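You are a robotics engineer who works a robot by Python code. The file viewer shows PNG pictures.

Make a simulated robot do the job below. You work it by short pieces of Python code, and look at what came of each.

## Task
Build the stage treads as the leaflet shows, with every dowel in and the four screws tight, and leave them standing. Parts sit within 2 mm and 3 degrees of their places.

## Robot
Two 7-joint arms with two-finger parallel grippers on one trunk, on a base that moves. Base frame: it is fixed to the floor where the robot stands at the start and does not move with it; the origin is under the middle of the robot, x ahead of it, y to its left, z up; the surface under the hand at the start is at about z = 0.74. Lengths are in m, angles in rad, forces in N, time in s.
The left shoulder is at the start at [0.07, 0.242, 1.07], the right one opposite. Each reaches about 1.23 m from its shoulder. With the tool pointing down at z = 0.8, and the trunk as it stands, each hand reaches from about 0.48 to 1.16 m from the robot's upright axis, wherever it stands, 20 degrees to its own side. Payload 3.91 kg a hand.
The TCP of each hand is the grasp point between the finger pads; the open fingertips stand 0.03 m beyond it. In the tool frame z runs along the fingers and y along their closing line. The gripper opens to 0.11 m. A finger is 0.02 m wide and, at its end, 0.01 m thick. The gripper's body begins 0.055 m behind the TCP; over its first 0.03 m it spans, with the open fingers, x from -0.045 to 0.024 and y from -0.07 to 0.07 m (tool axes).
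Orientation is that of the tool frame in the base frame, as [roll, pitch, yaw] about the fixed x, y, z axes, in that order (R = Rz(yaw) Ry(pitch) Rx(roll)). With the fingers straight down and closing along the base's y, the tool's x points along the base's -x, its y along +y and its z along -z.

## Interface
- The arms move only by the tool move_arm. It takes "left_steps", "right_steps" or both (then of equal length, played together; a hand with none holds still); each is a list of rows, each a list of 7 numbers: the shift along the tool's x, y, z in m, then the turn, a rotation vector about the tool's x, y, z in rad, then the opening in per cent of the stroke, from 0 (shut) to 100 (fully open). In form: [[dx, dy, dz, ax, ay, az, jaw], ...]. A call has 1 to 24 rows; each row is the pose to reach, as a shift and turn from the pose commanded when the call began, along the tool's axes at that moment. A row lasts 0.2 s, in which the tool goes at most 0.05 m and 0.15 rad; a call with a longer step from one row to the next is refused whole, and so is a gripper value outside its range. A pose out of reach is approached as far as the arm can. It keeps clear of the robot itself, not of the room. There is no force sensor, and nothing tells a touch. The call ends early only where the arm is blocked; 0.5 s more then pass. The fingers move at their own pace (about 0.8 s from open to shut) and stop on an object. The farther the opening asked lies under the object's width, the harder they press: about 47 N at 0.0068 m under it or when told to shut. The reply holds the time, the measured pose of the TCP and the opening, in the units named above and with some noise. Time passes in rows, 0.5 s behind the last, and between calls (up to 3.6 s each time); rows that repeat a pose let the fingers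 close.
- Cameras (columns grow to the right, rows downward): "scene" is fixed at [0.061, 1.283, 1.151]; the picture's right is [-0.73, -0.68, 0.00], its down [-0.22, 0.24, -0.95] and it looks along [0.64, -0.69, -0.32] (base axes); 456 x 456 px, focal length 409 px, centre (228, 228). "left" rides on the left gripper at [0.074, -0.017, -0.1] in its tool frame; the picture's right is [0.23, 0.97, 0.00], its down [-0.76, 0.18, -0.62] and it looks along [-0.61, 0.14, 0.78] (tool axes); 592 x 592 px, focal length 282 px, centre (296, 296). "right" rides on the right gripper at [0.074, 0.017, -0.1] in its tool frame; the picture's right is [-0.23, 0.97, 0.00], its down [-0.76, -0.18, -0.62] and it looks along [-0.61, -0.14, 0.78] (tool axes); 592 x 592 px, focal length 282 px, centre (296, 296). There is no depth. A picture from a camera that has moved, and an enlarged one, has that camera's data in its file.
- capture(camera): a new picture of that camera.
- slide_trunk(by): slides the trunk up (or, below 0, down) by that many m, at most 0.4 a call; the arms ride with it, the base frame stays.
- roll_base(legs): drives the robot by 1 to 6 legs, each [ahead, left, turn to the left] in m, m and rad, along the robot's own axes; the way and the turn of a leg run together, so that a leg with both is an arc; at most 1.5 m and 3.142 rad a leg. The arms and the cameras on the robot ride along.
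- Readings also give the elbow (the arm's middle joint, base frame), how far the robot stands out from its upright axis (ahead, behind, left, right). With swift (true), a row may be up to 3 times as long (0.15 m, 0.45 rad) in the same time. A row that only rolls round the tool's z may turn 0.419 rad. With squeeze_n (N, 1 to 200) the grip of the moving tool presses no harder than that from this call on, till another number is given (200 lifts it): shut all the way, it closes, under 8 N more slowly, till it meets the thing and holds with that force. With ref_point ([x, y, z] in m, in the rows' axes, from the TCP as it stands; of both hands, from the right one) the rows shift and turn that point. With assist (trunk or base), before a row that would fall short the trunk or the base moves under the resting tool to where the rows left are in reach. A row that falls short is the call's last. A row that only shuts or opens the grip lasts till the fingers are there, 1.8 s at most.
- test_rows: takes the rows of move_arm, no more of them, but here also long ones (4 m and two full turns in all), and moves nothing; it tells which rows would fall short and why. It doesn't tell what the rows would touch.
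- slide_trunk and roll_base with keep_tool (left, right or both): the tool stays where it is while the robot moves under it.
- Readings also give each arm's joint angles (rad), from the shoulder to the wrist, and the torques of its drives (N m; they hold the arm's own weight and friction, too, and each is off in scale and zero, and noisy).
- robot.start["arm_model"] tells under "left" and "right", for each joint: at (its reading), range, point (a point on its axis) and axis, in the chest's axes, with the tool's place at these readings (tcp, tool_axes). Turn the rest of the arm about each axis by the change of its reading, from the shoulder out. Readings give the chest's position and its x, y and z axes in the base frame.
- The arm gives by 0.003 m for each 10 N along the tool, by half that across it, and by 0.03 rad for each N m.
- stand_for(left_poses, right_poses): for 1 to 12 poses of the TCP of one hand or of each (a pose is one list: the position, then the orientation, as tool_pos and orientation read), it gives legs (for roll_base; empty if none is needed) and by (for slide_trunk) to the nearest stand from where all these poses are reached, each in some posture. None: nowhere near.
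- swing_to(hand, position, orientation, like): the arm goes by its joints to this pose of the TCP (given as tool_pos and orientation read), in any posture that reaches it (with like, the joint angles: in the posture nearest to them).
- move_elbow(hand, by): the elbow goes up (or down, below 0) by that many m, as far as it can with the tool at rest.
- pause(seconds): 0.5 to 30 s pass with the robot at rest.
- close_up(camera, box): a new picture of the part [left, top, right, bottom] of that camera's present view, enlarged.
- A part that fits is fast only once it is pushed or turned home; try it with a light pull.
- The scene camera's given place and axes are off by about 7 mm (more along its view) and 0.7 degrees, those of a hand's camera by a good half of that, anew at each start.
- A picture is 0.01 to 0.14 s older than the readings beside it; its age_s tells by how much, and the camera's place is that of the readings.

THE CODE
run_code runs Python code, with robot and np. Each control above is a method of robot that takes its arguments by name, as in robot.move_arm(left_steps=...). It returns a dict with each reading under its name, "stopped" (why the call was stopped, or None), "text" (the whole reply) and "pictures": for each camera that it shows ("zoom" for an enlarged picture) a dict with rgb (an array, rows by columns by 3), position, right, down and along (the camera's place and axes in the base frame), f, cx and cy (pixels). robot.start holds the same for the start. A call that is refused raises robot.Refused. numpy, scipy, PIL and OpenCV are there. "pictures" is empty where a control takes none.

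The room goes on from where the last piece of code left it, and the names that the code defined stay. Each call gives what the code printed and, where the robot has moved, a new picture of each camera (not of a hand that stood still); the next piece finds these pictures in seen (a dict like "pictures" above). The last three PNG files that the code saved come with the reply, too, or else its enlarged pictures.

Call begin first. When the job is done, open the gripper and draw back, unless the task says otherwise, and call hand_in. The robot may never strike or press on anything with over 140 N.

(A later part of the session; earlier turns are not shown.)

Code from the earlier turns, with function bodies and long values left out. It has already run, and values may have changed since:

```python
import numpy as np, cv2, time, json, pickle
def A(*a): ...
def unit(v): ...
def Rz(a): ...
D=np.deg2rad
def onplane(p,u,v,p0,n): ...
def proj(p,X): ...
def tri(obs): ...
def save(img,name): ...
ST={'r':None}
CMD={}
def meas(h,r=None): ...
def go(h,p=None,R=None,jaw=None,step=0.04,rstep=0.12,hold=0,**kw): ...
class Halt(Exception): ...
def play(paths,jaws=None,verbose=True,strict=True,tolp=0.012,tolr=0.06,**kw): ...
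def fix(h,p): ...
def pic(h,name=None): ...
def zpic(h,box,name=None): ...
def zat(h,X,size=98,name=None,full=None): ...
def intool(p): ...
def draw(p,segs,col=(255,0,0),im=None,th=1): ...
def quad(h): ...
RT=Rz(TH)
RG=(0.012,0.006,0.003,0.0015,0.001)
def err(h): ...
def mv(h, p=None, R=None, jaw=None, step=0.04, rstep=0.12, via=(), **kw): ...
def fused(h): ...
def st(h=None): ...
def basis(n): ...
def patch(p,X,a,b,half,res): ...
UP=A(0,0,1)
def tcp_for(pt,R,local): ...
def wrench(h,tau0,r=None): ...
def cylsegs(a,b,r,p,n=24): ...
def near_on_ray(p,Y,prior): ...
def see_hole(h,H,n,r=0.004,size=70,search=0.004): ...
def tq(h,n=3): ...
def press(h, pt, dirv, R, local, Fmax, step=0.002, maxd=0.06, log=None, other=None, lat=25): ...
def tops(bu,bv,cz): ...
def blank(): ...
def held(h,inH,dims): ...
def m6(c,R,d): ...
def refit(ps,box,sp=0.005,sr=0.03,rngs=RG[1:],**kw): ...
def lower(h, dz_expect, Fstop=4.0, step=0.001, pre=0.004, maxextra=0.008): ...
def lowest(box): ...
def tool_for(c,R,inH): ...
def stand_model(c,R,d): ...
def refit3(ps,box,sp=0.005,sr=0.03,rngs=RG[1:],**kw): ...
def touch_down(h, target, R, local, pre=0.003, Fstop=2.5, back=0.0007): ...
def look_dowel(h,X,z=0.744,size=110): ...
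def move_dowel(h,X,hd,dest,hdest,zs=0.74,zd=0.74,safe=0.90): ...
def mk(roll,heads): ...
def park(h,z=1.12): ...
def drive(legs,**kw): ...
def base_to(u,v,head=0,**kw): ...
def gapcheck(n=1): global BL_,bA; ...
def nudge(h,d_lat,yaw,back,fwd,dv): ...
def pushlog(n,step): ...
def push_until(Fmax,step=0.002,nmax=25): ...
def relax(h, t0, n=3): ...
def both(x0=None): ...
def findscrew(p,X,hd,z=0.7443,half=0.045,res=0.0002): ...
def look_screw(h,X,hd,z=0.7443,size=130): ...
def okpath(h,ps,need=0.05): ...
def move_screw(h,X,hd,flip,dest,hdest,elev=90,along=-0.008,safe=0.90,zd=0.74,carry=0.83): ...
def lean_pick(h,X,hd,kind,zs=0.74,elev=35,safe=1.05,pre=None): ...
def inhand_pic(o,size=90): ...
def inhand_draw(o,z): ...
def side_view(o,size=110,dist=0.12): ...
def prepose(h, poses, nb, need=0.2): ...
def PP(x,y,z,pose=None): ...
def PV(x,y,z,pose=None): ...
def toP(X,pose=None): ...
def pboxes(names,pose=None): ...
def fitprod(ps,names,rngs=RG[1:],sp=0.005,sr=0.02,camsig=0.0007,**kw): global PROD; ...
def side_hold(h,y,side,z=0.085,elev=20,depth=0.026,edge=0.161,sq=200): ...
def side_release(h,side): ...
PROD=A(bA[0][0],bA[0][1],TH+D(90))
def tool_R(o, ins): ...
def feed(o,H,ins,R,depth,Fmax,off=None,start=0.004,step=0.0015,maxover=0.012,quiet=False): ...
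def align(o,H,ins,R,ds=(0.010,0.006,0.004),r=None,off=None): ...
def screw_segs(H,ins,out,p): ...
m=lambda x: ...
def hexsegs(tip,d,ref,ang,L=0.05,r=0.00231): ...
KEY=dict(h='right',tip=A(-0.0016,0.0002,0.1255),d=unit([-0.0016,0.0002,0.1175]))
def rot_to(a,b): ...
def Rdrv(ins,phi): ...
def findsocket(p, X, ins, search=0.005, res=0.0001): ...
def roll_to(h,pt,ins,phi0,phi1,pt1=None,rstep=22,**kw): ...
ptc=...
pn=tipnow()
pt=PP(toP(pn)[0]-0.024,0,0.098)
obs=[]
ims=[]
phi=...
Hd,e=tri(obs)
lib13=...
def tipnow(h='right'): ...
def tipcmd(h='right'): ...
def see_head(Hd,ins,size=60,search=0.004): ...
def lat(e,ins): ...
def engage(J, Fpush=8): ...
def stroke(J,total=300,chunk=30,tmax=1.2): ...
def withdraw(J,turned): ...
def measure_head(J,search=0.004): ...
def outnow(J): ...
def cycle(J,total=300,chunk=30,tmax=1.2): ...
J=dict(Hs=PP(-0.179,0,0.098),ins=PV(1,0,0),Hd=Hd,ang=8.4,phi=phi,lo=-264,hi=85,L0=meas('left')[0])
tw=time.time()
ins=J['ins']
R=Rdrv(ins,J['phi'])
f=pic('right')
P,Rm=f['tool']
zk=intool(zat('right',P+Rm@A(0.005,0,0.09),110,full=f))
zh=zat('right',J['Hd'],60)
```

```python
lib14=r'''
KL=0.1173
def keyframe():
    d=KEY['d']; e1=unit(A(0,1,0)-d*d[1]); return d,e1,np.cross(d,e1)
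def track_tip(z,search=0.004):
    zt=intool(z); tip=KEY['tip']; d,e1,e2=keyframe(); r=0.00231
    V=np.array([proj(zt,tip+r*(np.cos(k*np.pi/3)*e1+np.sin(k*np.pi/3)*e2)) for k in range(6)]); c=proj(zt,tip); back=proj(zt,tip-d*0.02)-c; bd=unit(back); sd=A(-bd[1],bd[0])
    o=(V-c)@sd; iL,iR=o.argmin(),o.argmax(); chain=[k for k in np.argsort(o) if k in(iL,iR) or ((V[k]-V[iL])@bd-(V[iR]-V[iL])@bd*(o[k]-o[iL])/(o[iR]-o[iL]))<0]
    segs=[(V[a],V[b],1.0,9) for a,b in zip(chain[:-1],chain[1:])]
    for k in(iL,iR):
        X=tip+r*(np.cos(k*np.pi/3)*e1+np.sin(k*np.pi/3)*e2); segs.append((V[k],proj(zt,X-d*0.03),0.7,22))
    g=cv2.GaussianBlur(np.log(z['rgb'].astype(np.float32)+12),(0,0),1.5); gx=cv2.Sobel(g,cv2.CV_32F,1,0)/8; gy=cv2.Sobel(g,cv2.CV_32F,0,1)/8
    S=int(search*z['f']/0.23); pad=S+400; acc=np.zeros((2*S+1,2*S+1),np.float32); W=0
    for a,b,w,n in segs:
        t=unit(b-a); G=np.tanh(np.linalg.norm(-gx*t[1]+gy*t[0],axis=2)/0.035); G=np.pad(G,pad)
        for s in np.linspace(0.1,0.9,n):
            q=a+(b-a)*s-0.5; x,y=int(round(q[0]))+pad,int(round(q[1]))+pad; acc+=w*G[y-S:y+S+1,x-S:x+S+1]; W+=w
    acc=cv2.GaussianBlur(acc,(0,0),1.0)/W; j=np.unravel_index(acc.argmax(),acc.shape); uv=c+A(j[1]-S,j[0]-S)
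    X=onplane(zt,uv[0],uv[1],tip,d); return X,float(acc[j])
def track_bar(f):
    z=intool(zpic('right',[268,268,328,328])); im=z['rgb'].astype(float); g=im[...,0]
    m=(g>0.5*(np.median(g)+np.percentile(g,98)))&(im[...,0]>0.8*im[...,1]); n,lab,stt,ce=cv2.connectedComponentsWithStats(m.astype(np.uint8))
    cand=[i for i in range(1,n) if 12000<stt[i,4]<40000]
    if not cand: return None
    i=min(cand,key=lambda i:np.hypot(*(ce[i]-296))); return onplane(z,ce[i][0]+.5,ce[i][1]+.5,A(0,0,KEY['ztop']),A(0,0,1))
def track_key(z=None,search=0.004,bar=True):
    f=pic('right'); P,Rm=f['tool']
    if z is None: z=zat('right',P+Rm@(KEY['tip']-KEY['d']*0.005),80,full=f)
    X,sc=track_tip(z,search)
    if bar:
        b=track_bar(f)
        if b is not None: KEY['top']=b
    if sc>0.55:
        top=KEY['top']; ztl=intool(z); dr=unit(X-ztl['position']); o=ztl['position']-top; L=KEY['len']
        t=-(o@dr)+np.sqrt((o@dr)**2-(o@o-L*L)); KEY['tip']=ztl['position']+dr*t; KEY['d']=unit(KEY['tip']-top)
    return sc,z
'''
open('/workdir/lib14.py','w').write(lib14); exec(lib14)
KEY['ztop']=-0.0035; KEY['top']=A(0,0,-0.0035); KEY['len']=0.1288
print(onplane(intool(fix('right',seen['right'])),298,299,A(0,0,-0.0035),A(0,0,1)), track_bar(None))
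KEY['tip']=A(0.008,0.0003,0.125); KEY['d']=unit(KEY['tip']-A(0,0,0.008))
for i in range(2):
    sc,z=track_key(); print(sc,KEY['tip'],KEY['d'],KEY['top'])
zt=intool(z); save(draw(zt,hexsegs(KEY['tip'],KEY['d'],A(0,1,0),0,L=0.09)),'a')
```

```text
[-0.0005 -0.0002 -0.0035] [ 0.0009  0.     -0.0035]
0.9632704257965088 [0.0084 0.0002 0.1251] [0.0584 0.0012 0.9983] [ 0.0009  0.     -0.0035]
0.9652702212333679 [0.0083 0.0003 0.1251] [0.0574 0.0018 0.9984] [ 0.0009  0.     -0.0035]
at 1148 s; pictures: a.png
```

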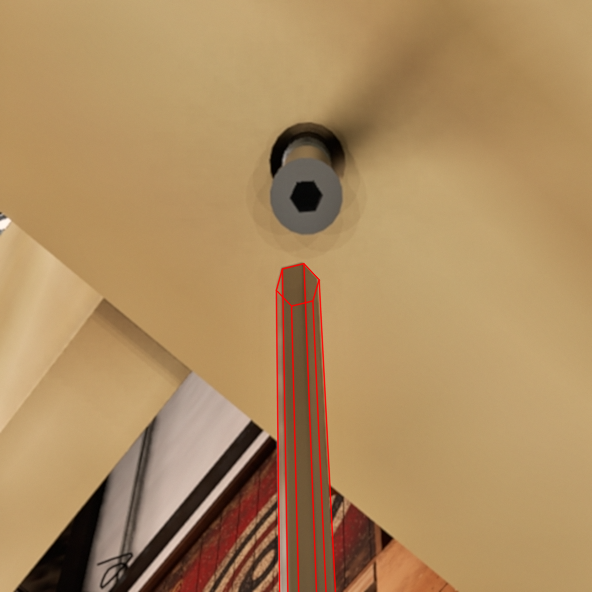

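```python
lib15=r'''
def find_headcircle(p,X,ins,search=0.004,res=0.0001,r=0.005):
    up=unit(UP-ins*ins[2]); b=up; a=np.cross(ins,up); half=search+r+0.001
    im=patch(p,X,a,b,half,res); f=cv2.GaussianBlur(im.astype(np.float32),(0,0),1.5)
    s=(f[...,0]-f[...,2])/(f.sum(2)+40); l=np.log(f.mean(2)+12)
    gs=[cv2.Sobel(s,cv2.CV_32F,*k)/8 for k in((1,0),(0,1))]; gl=[cv2.Sobel(l,cv2.CV_32F,*k)/8 for k in((1,0),(0,1))]
    c=(s.shape[0]-1)/2; ci=int(round(c)); S=int(search/res); best=None
    for rr in(49,50):
        acc=np.zeros((2*S+1,2*S+1),np.float32); th=np.arange(0,2*np.pi,np.pi/30)
        for t in th:
            dx,dy=np.cos(t),np.sin(t); x=int(round(rr*dx)); y=int(round(rr*dy)); sl=(slice(ci-S+y,ci+S+y+1),slice(ci-S+x,ci+S+x+1))
            acc+=np.tanh(np.maximum((gs[0][sl]*dx+gs[1][sl]*dy)/0.015,0)+np.abs(gl[0][sl]*dx+gl[1][sl]*dy)/0.15)
        acc=cv2.GaussianBlur(acc,(0,0),1.0)/len(th); j=np.unravel_index(acc.argmax(),acc.shape)
        if best is None or acc[j]>best[0]: best=(acc[j],j)
    sc,j=best; cx=ci-S+j[1]; cy=ci-S+j[0]; cv2.circle(im,(int(cx),int(cy)),53,(255,0,0),1)
    return X+a*(cx-c)*res-b*(cy-c)*res,float(sc),im
def contact_offset(J):
    # lateral offset of the key's visible end from the centre of the head (both in the head's face)
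    ins=J['ins']; f=pic('right'); P,Rm=f['tool']; T=P+Rm@KEY['tip']; z=zat('right',T,70,full=f)
    X,sk=track_tip(z,0.003); P,Rm=z['tool']; Tv=P+Rm@X; Y,sh,im=find_headcircle(z,Tv,ins)
    zt=intool(z); J['cim']=cv2.resize(draw(z,cylsegs(Y,Y+ins*1e-6,0.0053,z),im=draw(zt,hexsegs(X,KEY['d'],A(0,1,0),0,L=0.01),(0,255,0)))[146:446,146:446],(200,200))
    return lat(Tv-Y,ins),sk,sh,X
def engage(J,Fpush=8):
    h='right'; ins=J['ins']; Hd=J['Hd']; want=J['ang']-30; phi=J['lo']+((want-J['lo'])%60); msg=[]
    roll_to(h,Hd-ins*0.026,ins,J['phi'],phi,rstep=8); J['phi']=phi; off=np.zeros(3)
    for k,d in enumerate((0.024,0.020,0.018,0.017,0.016,0.016)):
        R=Rdrv(ins,phi); go(h,tcp_for(Hd-ins*d+off,R,KEY['tip']),R,verbose=False); z,Y,ang,sc,im=see_head(Hd,ins,size=70,search=0.003); P,Rm=z['tool']
        old=KEY['tip'].copy()
        if k==0: track_key(z,search=0.003,bar=False)
        e=lat(P+Rm@old-(Y if sc>0.6 else Hd),ins); off=off-e*(0.7 if k<2 else 0.5); msg.append('%.1f'%(np.linalg.norm(e)*1000))
        if k>=2 and np.linalg.norm(e)<0.0007: break
    R=Rdrv(ins,phi); iT=RT.T@ins; at=lambda d: go(h,tcp_for(Hd+ins*d+off,R,KEY['tip']),R,verbose=False,step=0.004,tolp=0.03)
    at(-0.005); P,Rm=fused(h); off=off-lat(P+Rm@KEY['tip']-Hd,ins)*0.3; at(-0.003); t0=tq(h,2); d=-0.003; ok=False
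    for tries in range(7):
        while d<0.012:
            d+=0.001; at(d); f=wrench(h,t0)@iT
            if f>3.5 and d>0.0005: break
        e,sk,sh,X=contact_offset(J); msg.append('[d%.0f e%.1f %.1f/%.1f]'%(d*1000,np.linalg.norm(e)*1000,sk,sh))
        if np.linalg.norm(e)<0.00045 and sh>0.45:
            P,Rm=fused(h); dep=(P+Rm@KEY['tip']-Hd)@ins
            if dep>0.0015 or tries>=2: ok=True; break
            roll_to(h,Hd+ins*(d+0.001)+off,ins,phi,phi+10,rstep=5); roll_to(h,Hd+ins*(d+0.001)+off,ins,phi+10,phi-8,rstep=5); roll_to(h,Hd+ins*(d+0.001)+off,ins,phi-8,phi,rstep=5); continue
        if sh>0.45 and np.linalg.norm(e)<0.004: 
            d=min(d,0.0005)-0.002; at(d); off=off-e*0.9; at(d)
        else: d=-0.004; at(d); break
    if not ok: at(-0.02); raise Halt('not engaged '+' '.join(msg))
    while d<0.016 and f<Fpush:
        d+=0.001; at(d); f=wrench(h,t0)@iT
    P,Rm=fused(h); dep=(P+Rm@KEY['tip']-Hd)@ins; off=off*0.5+lat(P+Rm@KEY['tip']-Hd,ins)*0.0
    J['ptc']=Hd+ins*d+off; J['t0']=t0; J['dep']=dep
    return ' '.join(msg)+' dep %.1f'%(dep*1000),dep
def withdraw(J,turned):
    ins=J['ins']; h='right'
    roll_to(h,J['ptc'],ins,J['phi'],J['phi']-3,tolp=0.03,tolr=0.2); J['phi']-=3; R=Rdrv(ins,J['phi'])
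    J['Hd']=J['Hd']+ins*0.003*turned/360
    go(h,tcp_for(J['ptc']-ins*0.016,R,KEY['tip']),R,step=0.004,verbose=False,tolp=0.03); mv(h,tcp_for(J['Hd']-ins*0.03,R,KEY['tip']),R)
    sc,z=track_key(search=0.007); J['ksc']=sc; measure_head(J)
def cycle(J,total=300,chunk=30,tmax=1.2):
    m,dep=engage(J); total=min(total,J['hi']-J['phi']); done,ts=stroke(J,total,chunk,tmax); withdraw(J,done)
    print(m,'| turned %.0f'%done,'t7',' '.join('%.1f'%t for t in ts),'| out %.1f (tri %.1f) ang %.0f'%(outnow(J)*1000,(J['Hs']-J['Htri'])@J['ins']*1000,J['ang']),'key',np.round(KEY['tip']*1000,1),round(J['ksc'],2))
    return done,ts
'''
open('/workdir/lib15.py','w').write(lib15); exec(lib15)
J['Hd']=PP(-0.195,0,0.098); J['trust']=0; measure_head(J); J['trust']=0.5; print(outnow(J),J['ang'])
cims=[]
for i in range(2): cycle(J); cims.append(J['cim'])
save(np.hstack(cims),'a')
```

```text
0.018188830649448873 45.27430357867233
1.4 1.0 0.2 [d4 e0.3 0.9/0.8] dep 3.7 | turned 300 t7 0.5 0.7 0.9 0.6 0.5 0.6 0.8 0.4 0.3 0.6 | out 15.8 (tri 15.9) ang 41 key [  8.5   0.2 125.1] 0.93
0.6 0.2 0.5 [d4 e0.6 0.9/0.8] [d2 e2.8 0.9/0.8] [d6 e0.2 0.8/0.8] dep 4.7 | turned 300 t7 0.7 1.0 0.6 0.7 0.8 0.9 0.7 0.6 0.2 0.9 | out 12.1 (tri 11.0) ang 36 key [  8.6   0.1 125.1] 0.91
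at 1224 s; pictures: scene, right, a.png
```

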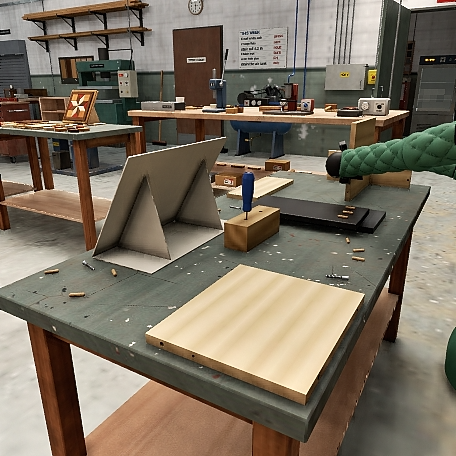

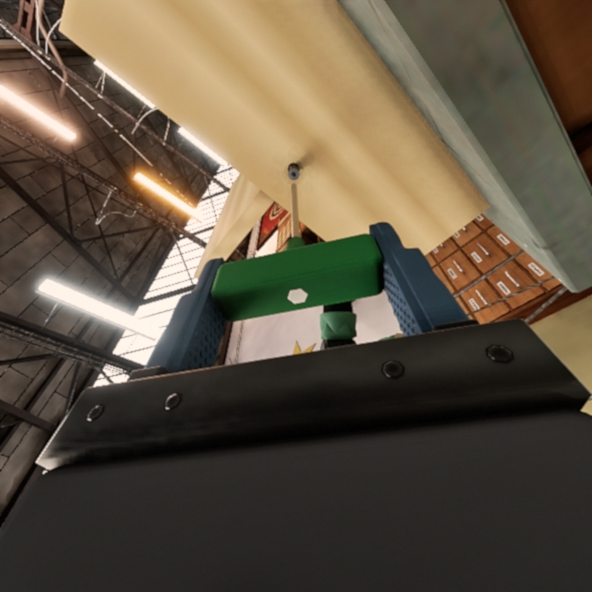

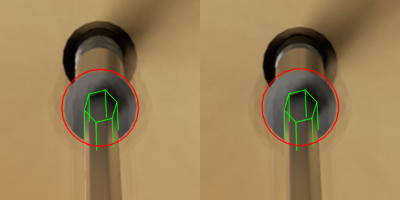

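```python
cims=[]
while outnow(J)>0.0055: cycle(J,tmax=1.6); cims.append(J['cim'])
fitprod(quad('right')+quad('left'),'AL',rngs=RG[2:]); J['Hs']=PP(-0.179,0,0.098); print(outnow(J))
save(np.hstack(cims),'a'); save(zat('right',J['Hd'],50)['rgb'],'b')
```

```text
0.4 0.3 0.2 [d4 e1.3 0.9/0.8] [d5 e0.4 0.9/0.8] dep 4.1 | turned 300 t7 0.8 0.6 0.9 0.8 0.7 0.8 0.8 0.6 0.8 0.9 | out 9.0 (tri 8.4) ang 31 key [  8.7   0.1 125.1] 0.91
Traceback (most recent call last):
  File "code103", line 2, in <module>
    while outnow(J)>0.0055: cycle(J,tmax=1.6); cims.append(J['cim'])
                            ~~~~~^^^^^^^^^^^^
Halt: not engaged 1.9 0.6 0.4 [d5 e0.7 0.9/0.8] [d5 e0.7 0.9/0.8] [d2 e1.7 0.9/0.8] [d5 e0.7 0.9/0.8] [d6 e0.8 0.9/0.8] [d2 e2.3 0.9/0.8] [d6 e0.8 0.9/0.8]
at 1290 s; pictures: scene, right, 2322_zoom.png, 2329_zoom.png, 2340_zoom.png
```

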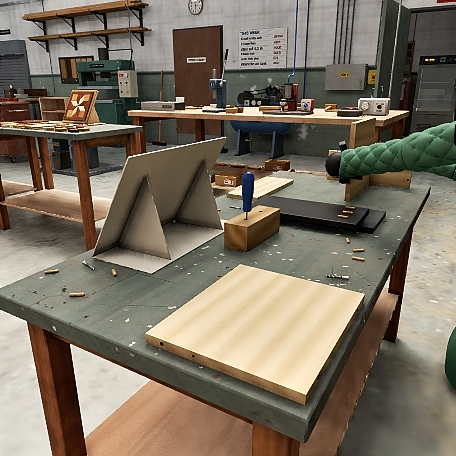

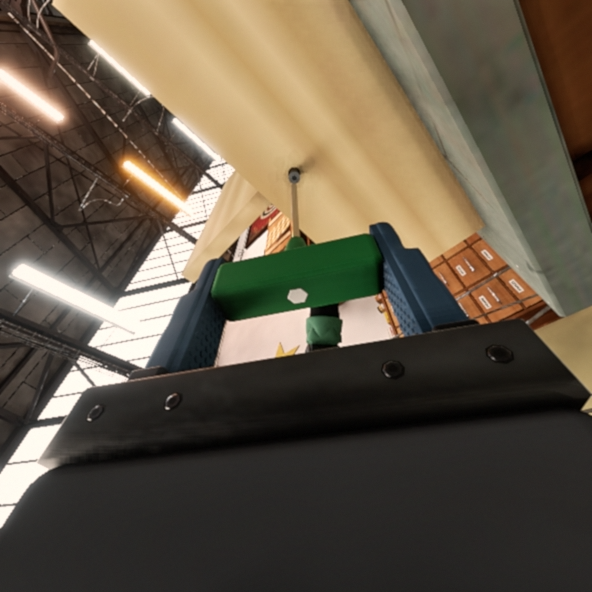

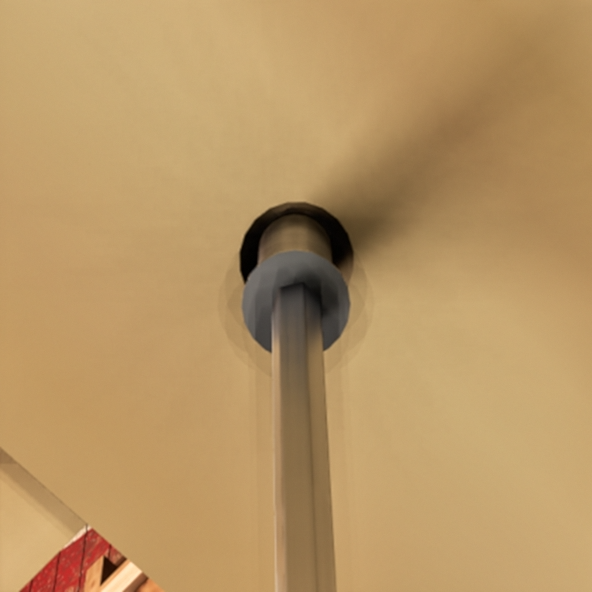

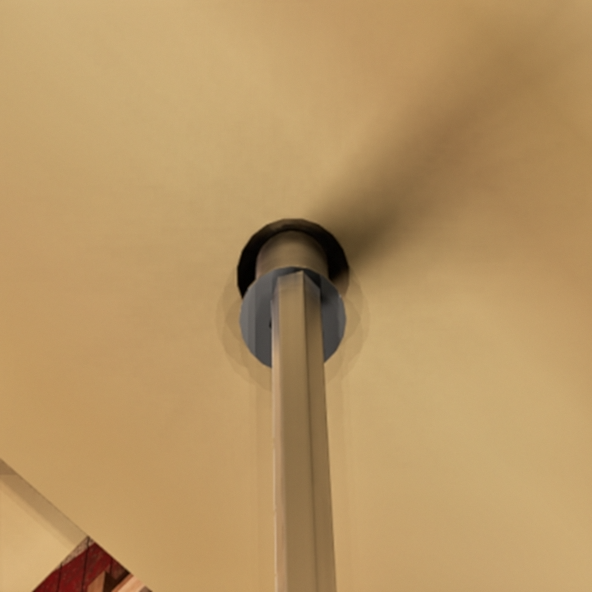

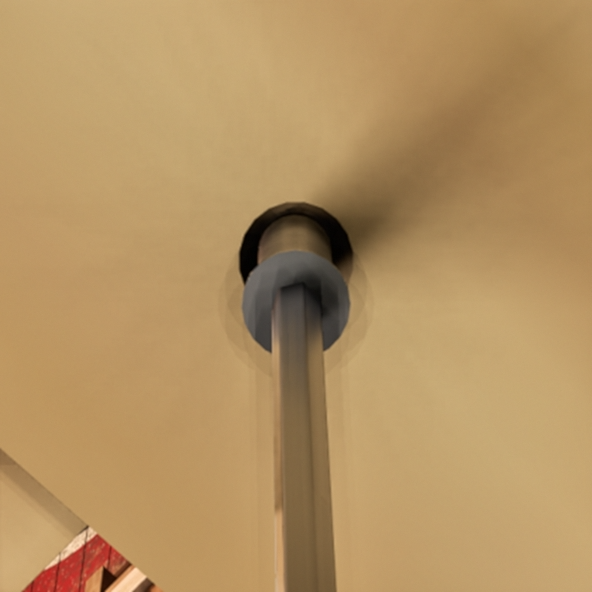

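```python
lib15=lib15.replace("""        if np.linalg.norm(e)<0.00045 and sh>0.45:
            P,Rm=fused(h); dep=(P+Rm@KEY['tip']-Hd)@ins
            if dep>0.0015 or tries>=2: ok=True; break""","""        P,Rm=fused(h); dep=(P+Rm@KEY['tip']-Hd)@ins
        if np.linalg.norm(e)<0.001 and sh>0.45 and dep>0.0024 and d>0.003: ok=True; break
        if np.linalg.norm(e)<0.00045 and sh>0.45:
            if dep>0.0015 or tries>=2: ok=True; break""")
open('/workdir/lib15.py','w').write(lib15); exec(lib15)
cims=[]
while outnow(J)>0.0055: cycle(J,tmax=1.6); cims.append(J['cim'])
fitprod(quad('right')+quad('left'),'AL',rngs=RG[2:]); J['Hs']=PP(-0.179,0,0.098); print(outnow(J))
save(np.hstack(cims),'a'); save(zat('right',J['Hd'],50)['rgb'],'b')
```

```text
0.3 0.9 0.8 0.6 [d2 e2.8 0.9/0.8] [d2 e0.1 0.9/0.9] [d2 e0.3 0.9/0.9] dep 1.1 | turned 300 t7 -0.1 0.2 0.9 1.0 0.9 0.8 1.0 0.8 0.8 1.0 | out 6.0 (tri 5.5) ang 27 key [  8.7   0.2 125.1] 0.93
0.7 0.8 0.2 [d3 e0.6 0.9/0.8] [d4 e0.7 0.9/0.8] [d2 e3.0 0.9/0.8] [d5 e0.6 0.9/0.8] dep 3.1 | turned 300 t7 0.6 0.9 0.9 0.8 0.6 1.1 0.9 0.8 0.7 0.8 | out 3.0 (tri 2.5) ang 21 key [  8.8   0.1 125.1] 0.94
  prod moved [-0.4  4.1] 0.39 at [ 0.2416 -1.2368] 90.07
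0.00710029341494151
at 1362 s; pictures: scene, right, a.png, b.png
```

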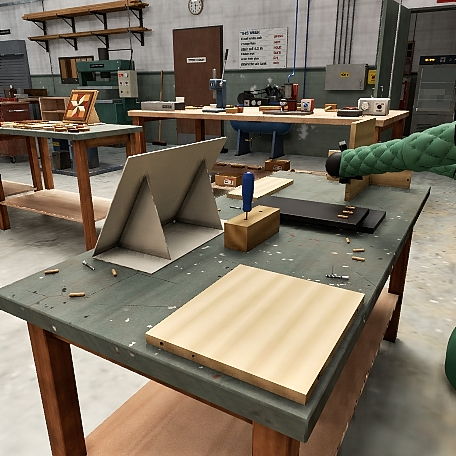

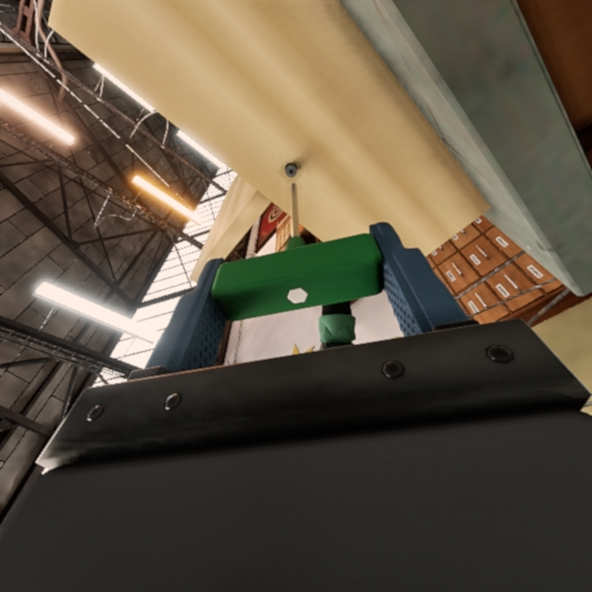

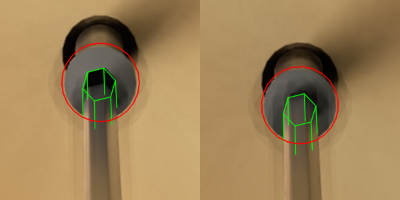

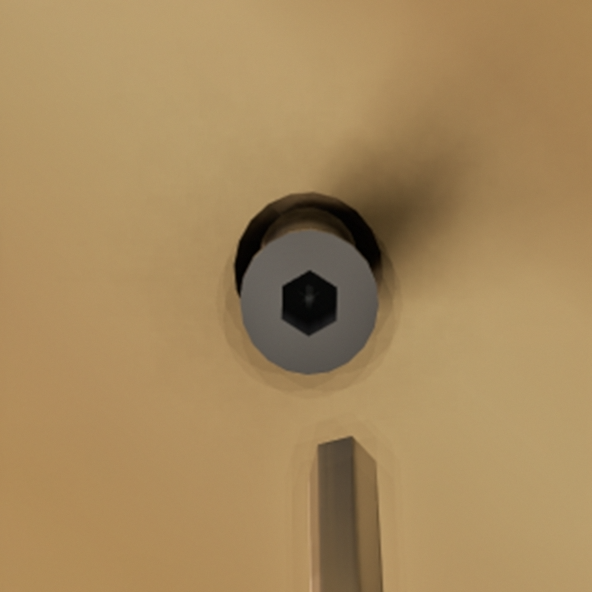

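```python
lib16=r'''
def sink_out(z,Y,ins,guess):
    # protrusion of the head from the parallax between head (centre Y) and countersink
    up=unit(UP-ins*ins[2]); a=np.cross(ins,up); g=cv2.GaussianBlur(np.log(z['rgb'].astype(np.float32)+12),(0,0),1.2)
    th=np.arange(0,2*np.pi,np.pi/45); U=np.cos(th)[:,None]*a+np.sin(th)[:,None]*up; outs=np.arange(max(-0.002,guess-0.008),guess+0.008,0.0002); sc=[]
    def samp(P): uv=(proj(z,P)-0.5).astype(np.float32); return cv2.remap(g,uv[None,:,0],uv[None,:,1],cv2.INTER_LINEAR)[0]
    o=z['position']
    for s in outs:
        C=Y+ins*s; P=C+U*0.0055; Q=o+(P-o)*(((Y-o)@ins)/((P-o)@ins))[:,None]; vis=np.linalg.norm(Q-Y,axis=1)>0.0052
        dlt=(samp(C+U*0.00575)-samp(C+U*0.00525)).mean(1); sc.append((np.tanh(dlt/0.4)*vis).sum()/max(vis.sum(),25))
    j=int(np.argmax(sc)); return outs[j],sc[j]
def measure_head(J,search=0.004):
    ins=J['ins']; h='right'; pt=J['Hd']-ins*0.026; R=Rdrv(ins,J['phi']); mv(h,tcp_for(pt,R,KEY['tip']),R); obs=[]; ims=[]; angs=[]; outs=[]
    first=J['phi']; seq=[first]+([first-130,J['lo']+30] if first>J['lo']+200 else [first+130,first] )
    for ph in seq:
        if ph!=J['phi']: roll_to(h,pt,ins,J['phi'],ph,rstep=8); J['phi']=ph
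        z,Y,ang,sc,im=see_head(J['Hd'],ins,search=search); ims.append(im)
        if sc>0.6: obs.append((z,*proj(z,Y))); angs.append(ang); outs.append(sink_out(z,Y,ins,outnow(J)))
    if len(obs)<2: save(np.hstack(ims),'head'); raise Halt('head not seen')
    X,e=tri(obs); J['Htri']=X; J['Hd']=X-ins*((X-J['Hd'])@ins)*J.get('trust',0.5)
    an=D(np.array(angs)*6); J['ang']=np.rad2deg(np.arctan2(np.sin(an).sum(),np.cos(an).sum()))/6%60; J['ims']=np.hstack(ims); J['L0']=meas('left')[0]
    good=[o for o,s in outs if s>0.3]; J['outs']=[(round(o*1000,1),round(float(s),2)) for o,s in outs]
    if good: J['Hs']=J['Hd']+ins*np.mean(good)
def cycle(J,total=300,chunk=30,tmax=1.2):
    m,dep=engage(J); total=min(total,J['hi']-J['phi']); done,ts=stroke(J,total,chunk,tmax); withdraw(J,done)
    print(m,'| turned %.0f'%done,'t7',' '.join('%.1f'%t for t in ts),'| out %.1f'%(outnow(J)*1000),[float(o[0]) for o in J['outs']],'ang %.0f'%J['ang'],'key',np.round(KEY['tip']*1000,1),round(J['ksc'],2))
    return done,ts
'''
open('/workdir/lib16.py','w').write(lib16); exec(lib16)
J['ins']=PV(1,0,0); measure_head(J); print(J['outs'])
cims=[]
while outnow(J)>0.0045: cycle(J,tmax=1.6); cims.append(J['cim'])
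save(np.hstack(cims+[cv2.resize(zat('right',J['Hd'],50)['rgb'],(200,200))]),'a')
```

```text
[(np.float64(7.3), 0.95), (np.float64(7.1), 0.96), (np.float64(7.1), 0.95)]
1.1 0.6 1.1 0.4 [d5 e0.6 0.9/0.8] [d2 e3.0 0.9/0.8] [d2 e0.3 0.9/0.9] dep 0.5 | turned 300 t7 0.0 0.0 -0.1 0.1 1.0 0.9 1.2 0.9 0.9 1.0 | out 5.9 [6.0, 6.2, 5.6] ang 15 key [  9.    0.2 125.1] 0.94
1.3 0.4 0.8 0.6 [d5 e3.4 0.7/0.6] [d8 e0.2 0.8/0.9] dep 6.5 | turned 300 t7 0.2 -0.1 0.3 0.3 0.3 0.2 0.2 0.2 0.3 0.1 | out 5.9 [5.8, 6.4, 5.6] ang 16 key [  9.    0.2 125.1] 0.48
0.8 1.5 0.3 [d7 e3.8 0.7/0.6] [d6 e3.0 0.7/0.6] [d6 e0.3 0.7/0.9] dep 4.0 | turned 300 t7 -0.0 0.0 0.1 0.3 0.3 0.1 0.1 -0.1 -0.0 0.1 | out 5.9 [7.2, 4.6] ang 1 key [  6.7   1.1 125.1] 0.87
0.7 0.2 0.1 [d1 e0.1 0.9/0.9] [d2 e0.2 0.9/0.9] [d3 e0.2 0.9/0.9] dep -0.4 | turned 294 t7 0.1 0.1 0.1 0.2 0.0 0.3 0.2 -0.0 -0.0 0.0 | out 6.0 [5.6, 6.6, 5.8] ang 16 key [  6.8   1.1 125.1] 0.84
Traceback (most recent call last):
  File "code105", line 32, in <module>
    while outnow(J)>0.0045: cycle(J,tmax=1.6); cims.append(J['cim'])
                            ~~~~~^^^^^^^^^^^^
Halt: not engaged 1.0 0.6 0.7 0.8 0.7 [d4 e0.8 0.9/0.8] [d4 e0.7 0.9/0.8] [d4 e0.9 0.9/0.8] [d4 e0.9 0.9/0.8] [d4 e0.8 0.9/0.8] [d4 e0.8 0.9/0.8] [d2 e0.8 0.9/0.8]
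at 1547 s; pictures: scene, right, 2892_zoom.png, 2902_zoom.png, 2911_zoom.png
```

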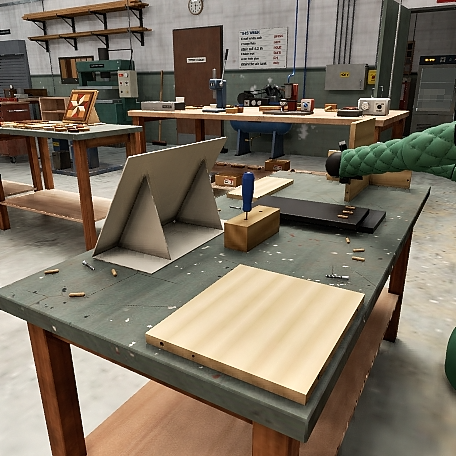

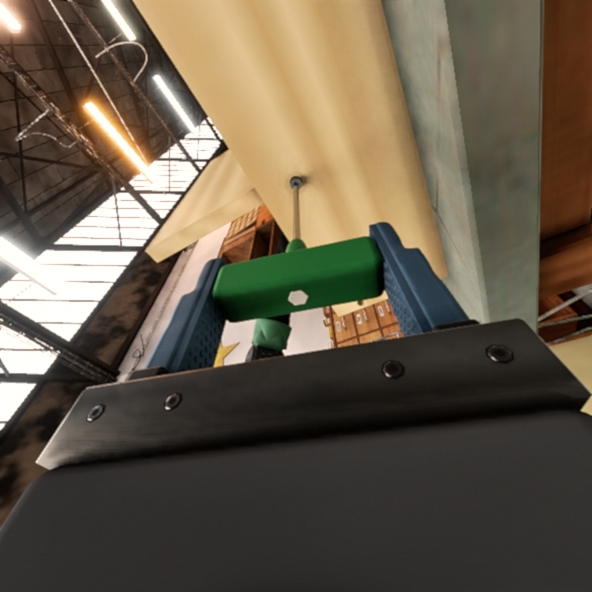

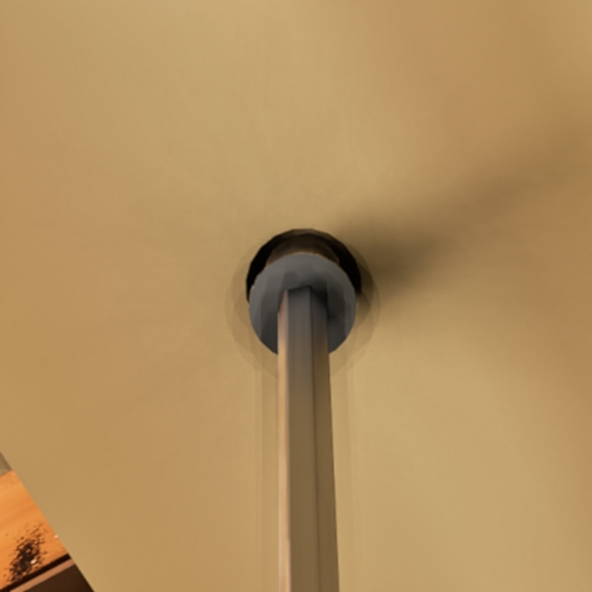

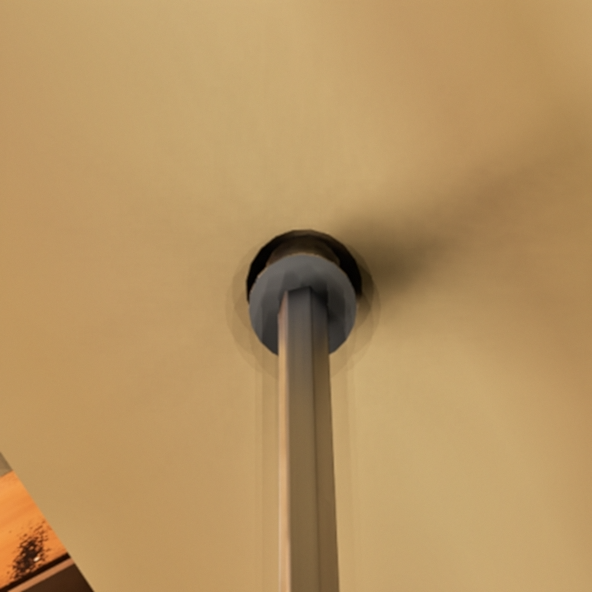

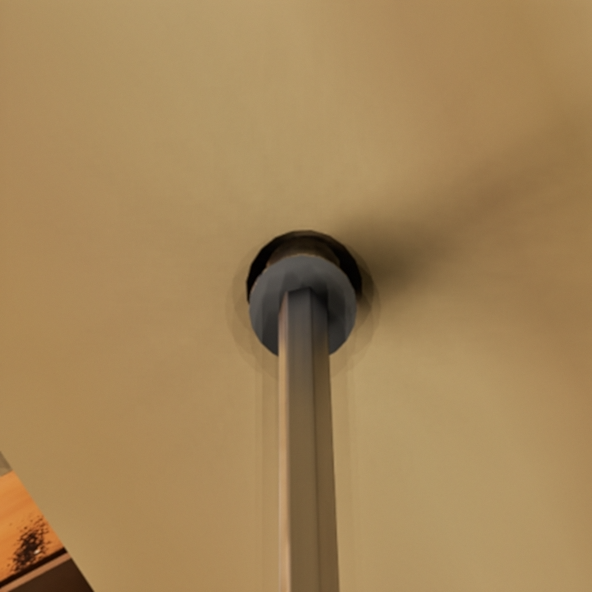

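```python
lib17=r'''
def find_headdisc(p,X,ins,search=0.0035,res=0.0001):
    up=unit(UP-ins*ins[2]); b=up; a=np.cross(ins,up); half=search+0.0065
    im=patch(p,X,a,b,half,res); f=cv2.GaussianBlur(im.astype(np.float32),(0,0),1.0)
    s=(f[...,0]-f[...,2])/(f.sum(2)+20); g=(1/(1+np.exp((s-0.085)/0.015)))*(1/(1+np.exp(-(f.mean(2)-24)/4)))
    yy,xx=np.mgrid[-62:63,-62:63]; rr=np.hypot(xx,yy); ki=((rr>40)&(rr<=49.5)).astype(np.float32); ko=((rr>50.5)&(rr<=60)).astype(np.float32)
    acc=cv2.filter2D(g.astype(np.float32),-1,ki/ki.sum()-ko/ko.sum()); c=(s.shape[0]-1)/2; ci=int(round(c)); S=int(search/res)
    sub=acc[ci-S:ci+S+1,ci-S:ci+S+1]; j=np.unravel_index(sub.argmax(),sub.shape); cx=ci-S+j[1]; cy=ci-S+j[0]
    cv2.circle(im,(int(cx),int(cy)),53,(255,0,0),1)
    return X+a*(cx-c)*res-b*(cy-c)*res,float(sub[j]),im
def contact_offset(J):
    ins=J['ins']; f=pic('right'); P,Rm=f['tool']; z=zat('right',P+Rm@KEY['tip'],70,full=f); P,Rm=z['tool']; T=P+Rm@KEY['tip']
    Y,sh,im=find_headdisc(z,T,ins); J['cim']=cv2.resize(im,(200,200))
    d=unit(T-z['position']); par=lat(d/(d@ins),ins)      # parallax of the head per metre of key depth
    e=lat(T-Y,ins); k=-(e@par)/(par@par)
    return e,k,np.linalg.norm(e+par*k),sh
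def engage(J,Fpush=8,tmin=None):
    h='right'; ins=J['ins']; Hd=J['Hd']; want=J['ang']-30; phi=J['lo']+((want-J['lo'])%60); msg=[]
    roll_to(h,Hd-ins*0.026,ins,J['phi'],phi,rstep=8); J['phi']=phi; off=np.zeros(3); iT=RT.T@ins
    for k,d in enumerate((0.024,0.020,0.018,0.017,0.016,0.016)):
        R=Rdrv(ins,phi); go(h,tcp_for(Hd-ins*d+off,R,KEY['tip']),R,verbose=False); z,Y,ang,sc,im=see_head(Hd,ins,size=70,search=0.003); P,Rm=z['tool']
        e=lat(P+Rm@KEY['tip']-(Y if sc>0.6 else Hd),ins); off=off-e*(0.7 if k<2 else 0.5); msg.append('%.1f'%(np.linalg.norm(e)*1000))
        if k>=2 and np.linalg.norm(e)<0.0007: break
    at=lambda d: go(h,tcp_for(Hd+ins*d+off,R,KEY['tip']),R,verbose=False,step=0.004,tolp=0.03)
    at(-0.005); at(-0.003); t0=tq(h,2); d=-0.003; ok=False
    for tries in range(6):
        while d<0.011:
            d+=0.001; at(d); f=wrench(h,t0)@iT
            if f>5 and d>0.0005: break
        e,k,side,sh=contact_offset(J); msg.append('[d%.0f k%.1f s%.1f %.1f'%(d*1000,k*1000,side*1000,sh))
        if sh>0.3 and side<0.0005 and 0.002<k<0.0065:
            if tmin is None: ok=True; break
            pt=Hd+ins*(d+0.001)+off; roll_to(h,pt,ins,phi,phi+24,rstep=8,tolp=0.03,tolr=0.2); t=np.mean([tq(h,2)[6],ST['r']['right_joint torques'][6]])-t0[6]; msg.append('t%.2f]'%t)
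            if t>tmin: ok=True; J['phi']=phi+24; d+=0.001; break
            roll_to(h,pt,ins,phi+24,phi,rstep=8,tolp=0.03,tolr=0.2)
        d=min(d,0.0005)-0.003; at(d)
        if sh>0.3 and np.linalg.norm(e)<0.0045: off=off-e*0.9
        at(d)
    if not ok: at(-0.02); raise Halt('not engaged '+' '.join(msg))
    R=Rdrv(ins,J['phi'])
    while d<0.016 and f<Fpush:
        d+=0.001; at(d); f=wrench(h,t0)@iT
    J['ptc']=Hd+ins*d+off*0.7; J['t0']=t0
    return ' '.join(msg),J['phi']-phi
def cycle(J,total=300,chunk=30,tmax=1.2,tmin=None):
    m,pre=engage(J,tmin=tmin); total=min(total-pre,J['hi']-J['phi']); done,ts=stroke(J,total,chunk,tmax); done+=pre; o0=outnow(J); withdraw(J,done)
    print(m,'| turned %.0f'%done,'t7',' '.join('%.1f'%t for t in ts),'| out %.1f'%(outnow(J)*1000),[float(o[0]) for o in J['outs']],'ang %.0f'%J['ang'],'key',np.round(KEY['tip']*1000,1),round(J['ksc'],2))
    return done,ts,o0-outnow(J)
'''
open('/workdir/lib17.py','w').write(lib17); exec(lib17)
ins=J['ins']; R=Rdrv(ins,J['phi']); mv('right',tcp_for(J['Hd']-ins*0.05,R,KEY['tip']),R); sc,z=track_key(search=0.004); print(sc,KEY['tip'],KEY['top'])
zt=intool(z); a=draw(zt,hexsegs(KEY['tip'],KEY['d'],A(0,1,0),0,L=0.09))
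J['trust']=0; measure_head(J); J['trust']=0.5; print(J['outs'],J['ang'])
print(engage(J,tmin=0.35)); save(np.hstack([a,cv2.resize(J['cim'],(592,592))]),'a')
```

```text
0.8952596783638 [0.0065 0.001  0.1251] [ 0.0001 -0.     -0.0035]
[(np.float64(5.6), 0.95), (np.float64(5.2), 0.92), (np.float64(5.6), 0.95)] 20.255798325829435
('0.2 0.7 0.5 [d6 k2.0 s0.0 0.7 t0.78]', np.float64(24.0))
at 1568 s; pictures: scene, right, a.png
```

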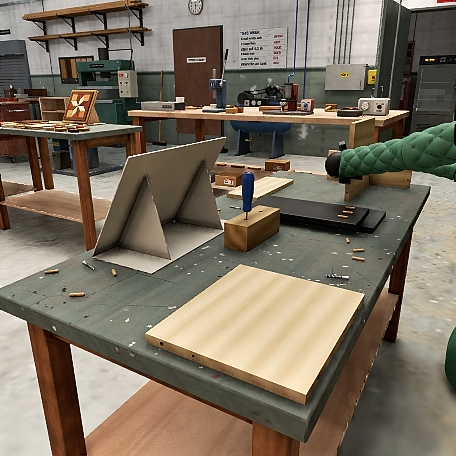

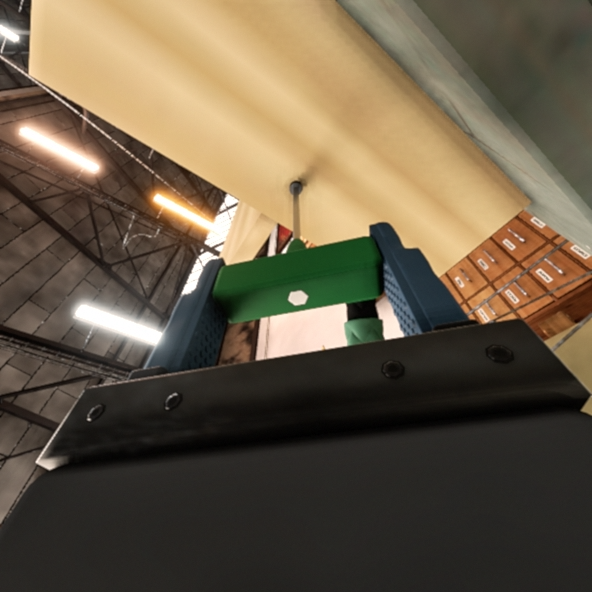

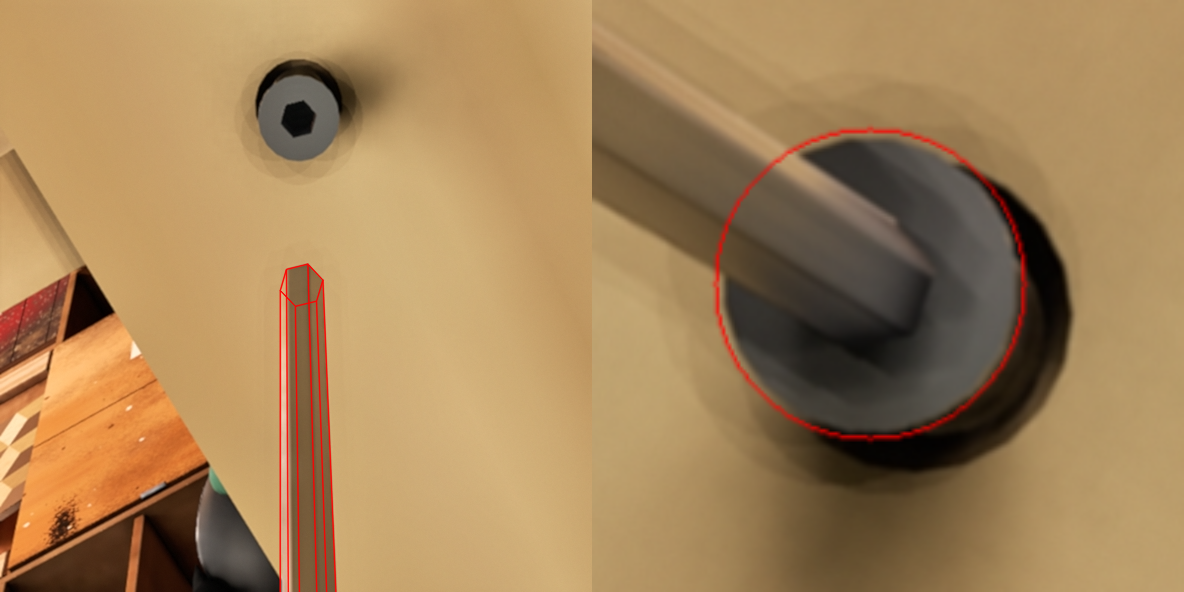

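```python
lib17=lib17.replace("0.002<k<0.0065","0.0008<k<0.0055"); open('/workdir/lib17.py','w').write(lib17); exec(lib17)
done,ts=stroke(J,276,30,1.6); print(np.round(ts,1)); withdraw(J,done+24); print(outnow(J),J['outs'])
cycle(J,chunk=12,tmax=1.6,tmin=0.35)
save(np.hstack([J['ims'],cv2.resize(zat('right',J['Hd'],50)['rgb'],J['ims'].shape[:1]*2)]),'a')
```

```text
[0.9 1.1 1.2 1.  0.7 1.3 1.  0.9 0.9 0.8]
0.0031333333333333257 [(np.float64(2.8), 0.87), (np.float64(4.0), 0.92), (np.float64(2.6), 0.88)]
0.2 0.1 0.8 0.5 [d6 k1.9 s0.1 0.7 t0.83] | turned 300 t7 0.9 1.3 1.1 1.2 1.0 1.1 1.3 1.1 0.9 1.1 1.0 0.6 1.0 1.0 1.0 1.3 0.7 1.2 0.8 1.0 1.0 1.2 1.2 | out 0.9 [0.2, 2.2, 0.4] ang 10 key [  6.7   1.  125.1] 0.94
at 1626 s; pictures: scene, right, a.png
```

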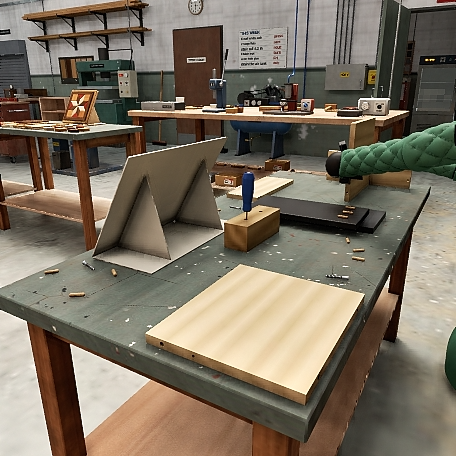

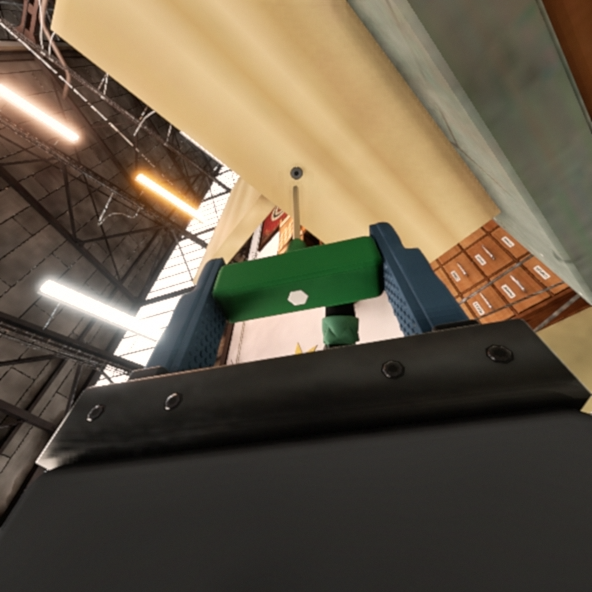

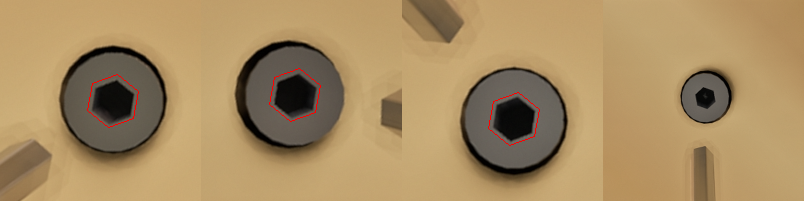

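```python
def tighten(J,tstop,maxdeg=280,stepdeg=6):
    ins=J['ins']; log=[]; done=0
    while done<maxdeg and J['phi']+stepdeg<J['hi']:
        p1=J['ptc']+ins*0.003*stepdeg/360; roll_to('right',J['ptc'],ins,J['phi'],J['phi']+stepdeg,p1,tolp=0.03,tolr=0.25); J['ptc']=p1; J['phi']+=stepdeg; done+=stepdeg
        t=(ST['r']['right_joint torques'][6]+tq('right',1)[6])/2; lag=-np.rad2deg(err('right')[1]@ins); log.append((done,t,lag))
        if t>tstop: break
    print(' '.join('%d:%.2f/%.1f'%l for l in log)); return done,t
print(engage(J,tmin=0.35)); done,t=tighten(J,1.9)
save(zat('right',tipnow(),60)['rgb'],'a')
```

```text
('1.1 0.5 0.4 [d6 k2.1 s0.0 0.7 t1.02]', np.float64(24.0))
Traceback (most recent call last):
  File "code108", line 8, in <module>
    print(engage(J,tmin=0.35)); done,t=tighten(J,1.9)
                                       ~~~~~~~^^^^^^^
  File "code108", line 5, in tighten
    t=(ST['r']['right_joint torques'][6]+tq('right',1)[6])/2; lag=-np.rad2deg(err('right')[1]@ins); log.append((done,t,lag))
                                         ~~^^^^^^^^^^^
  File "code43", line 2, in tq
    return np.mean([np.array(go(h,verbose=False,tolp=0.06)[h+'_joint torques']) for i in range(n)],0)
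                             ~~^^^^^^^^^^^^^^^^^^^^^^^^^^^
Halt: far off
at 1660 s; pictures: scene, right, 3067_zoom.png, 3070_zoom.png, 3085_zoom.png
```

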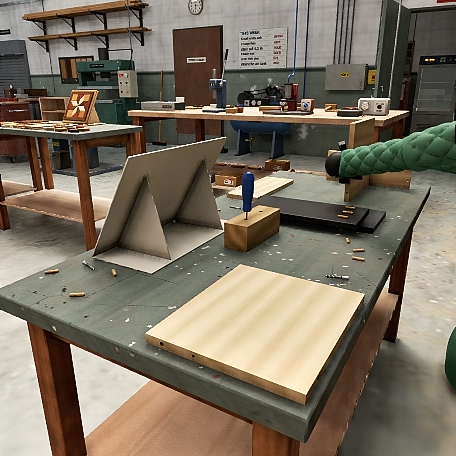

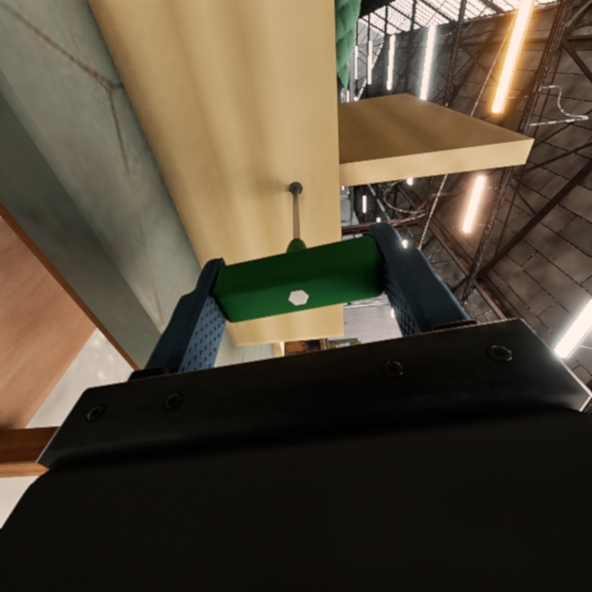

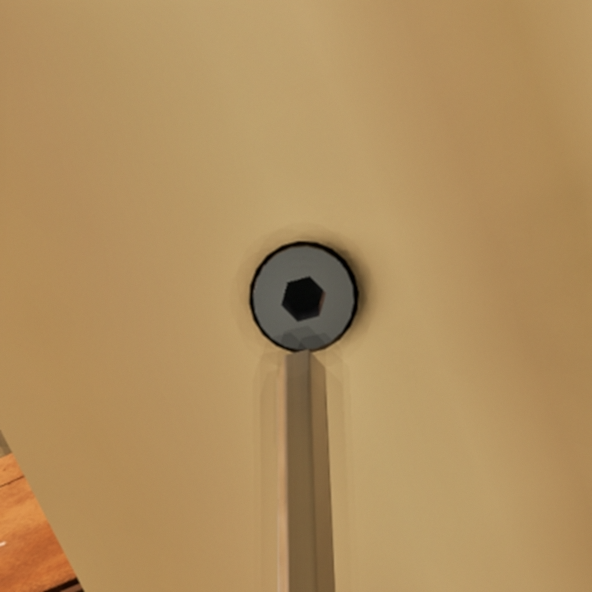

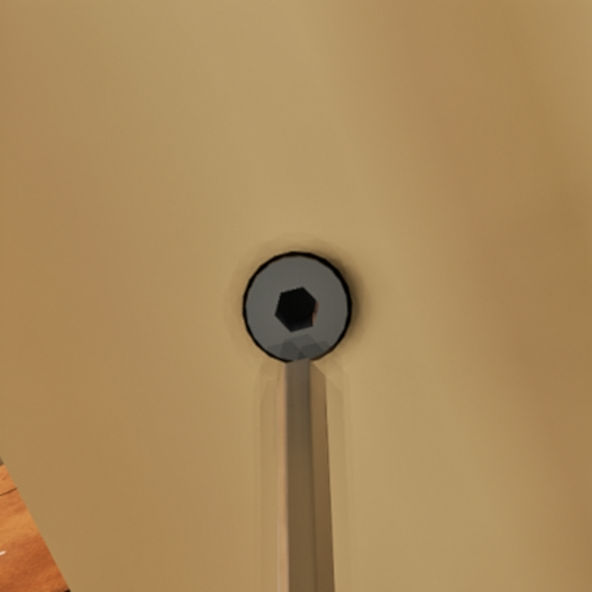

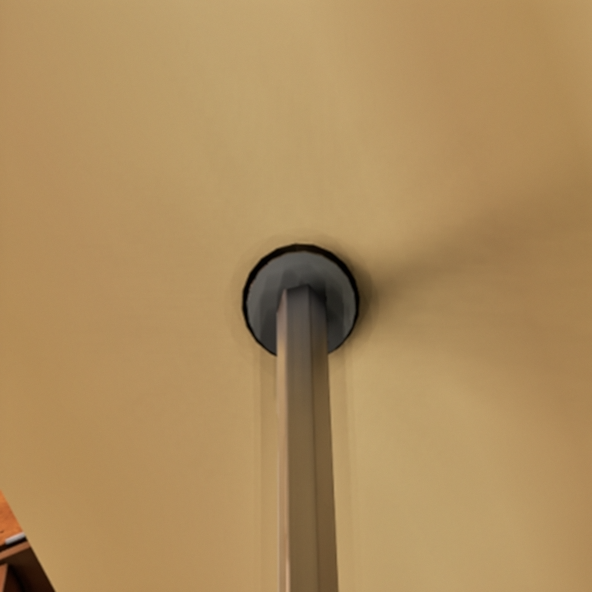

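```python
def tq(h,n=3):
    return np.mean([np.array(go(h,verbose=False,tolp=0.06,tolr=0.3)[h+'_joint torques']) for i in range(n)],0)
print(J['phi'],np.rad2deg(Rz(PROD[2]).T@err('right')[1]),np.rad2deg(Rz(PROD[2]).T@err('left')[1]),[round(float(tq('right',1)[6]),2) for i in range(5)],J['t0'][6],ST['r']['right_gripper_width'])
print(tq('left'))
save(zat('right',tipnow(),60)['rgb'],'a')
```

```text
-92.30221270693426 [-3.6559 -0.0559  0.2771] [ 0.5403  0.0216 -0.0029] [2.11, 2.3, 2.16, 2.19, 1.93] -0.0049999999999999975 0.0753
[34.2167 16.55   16.5033 10.0767  1.     -0.34    0.0333]
at 1662 s; pictures: scene, a.png
```

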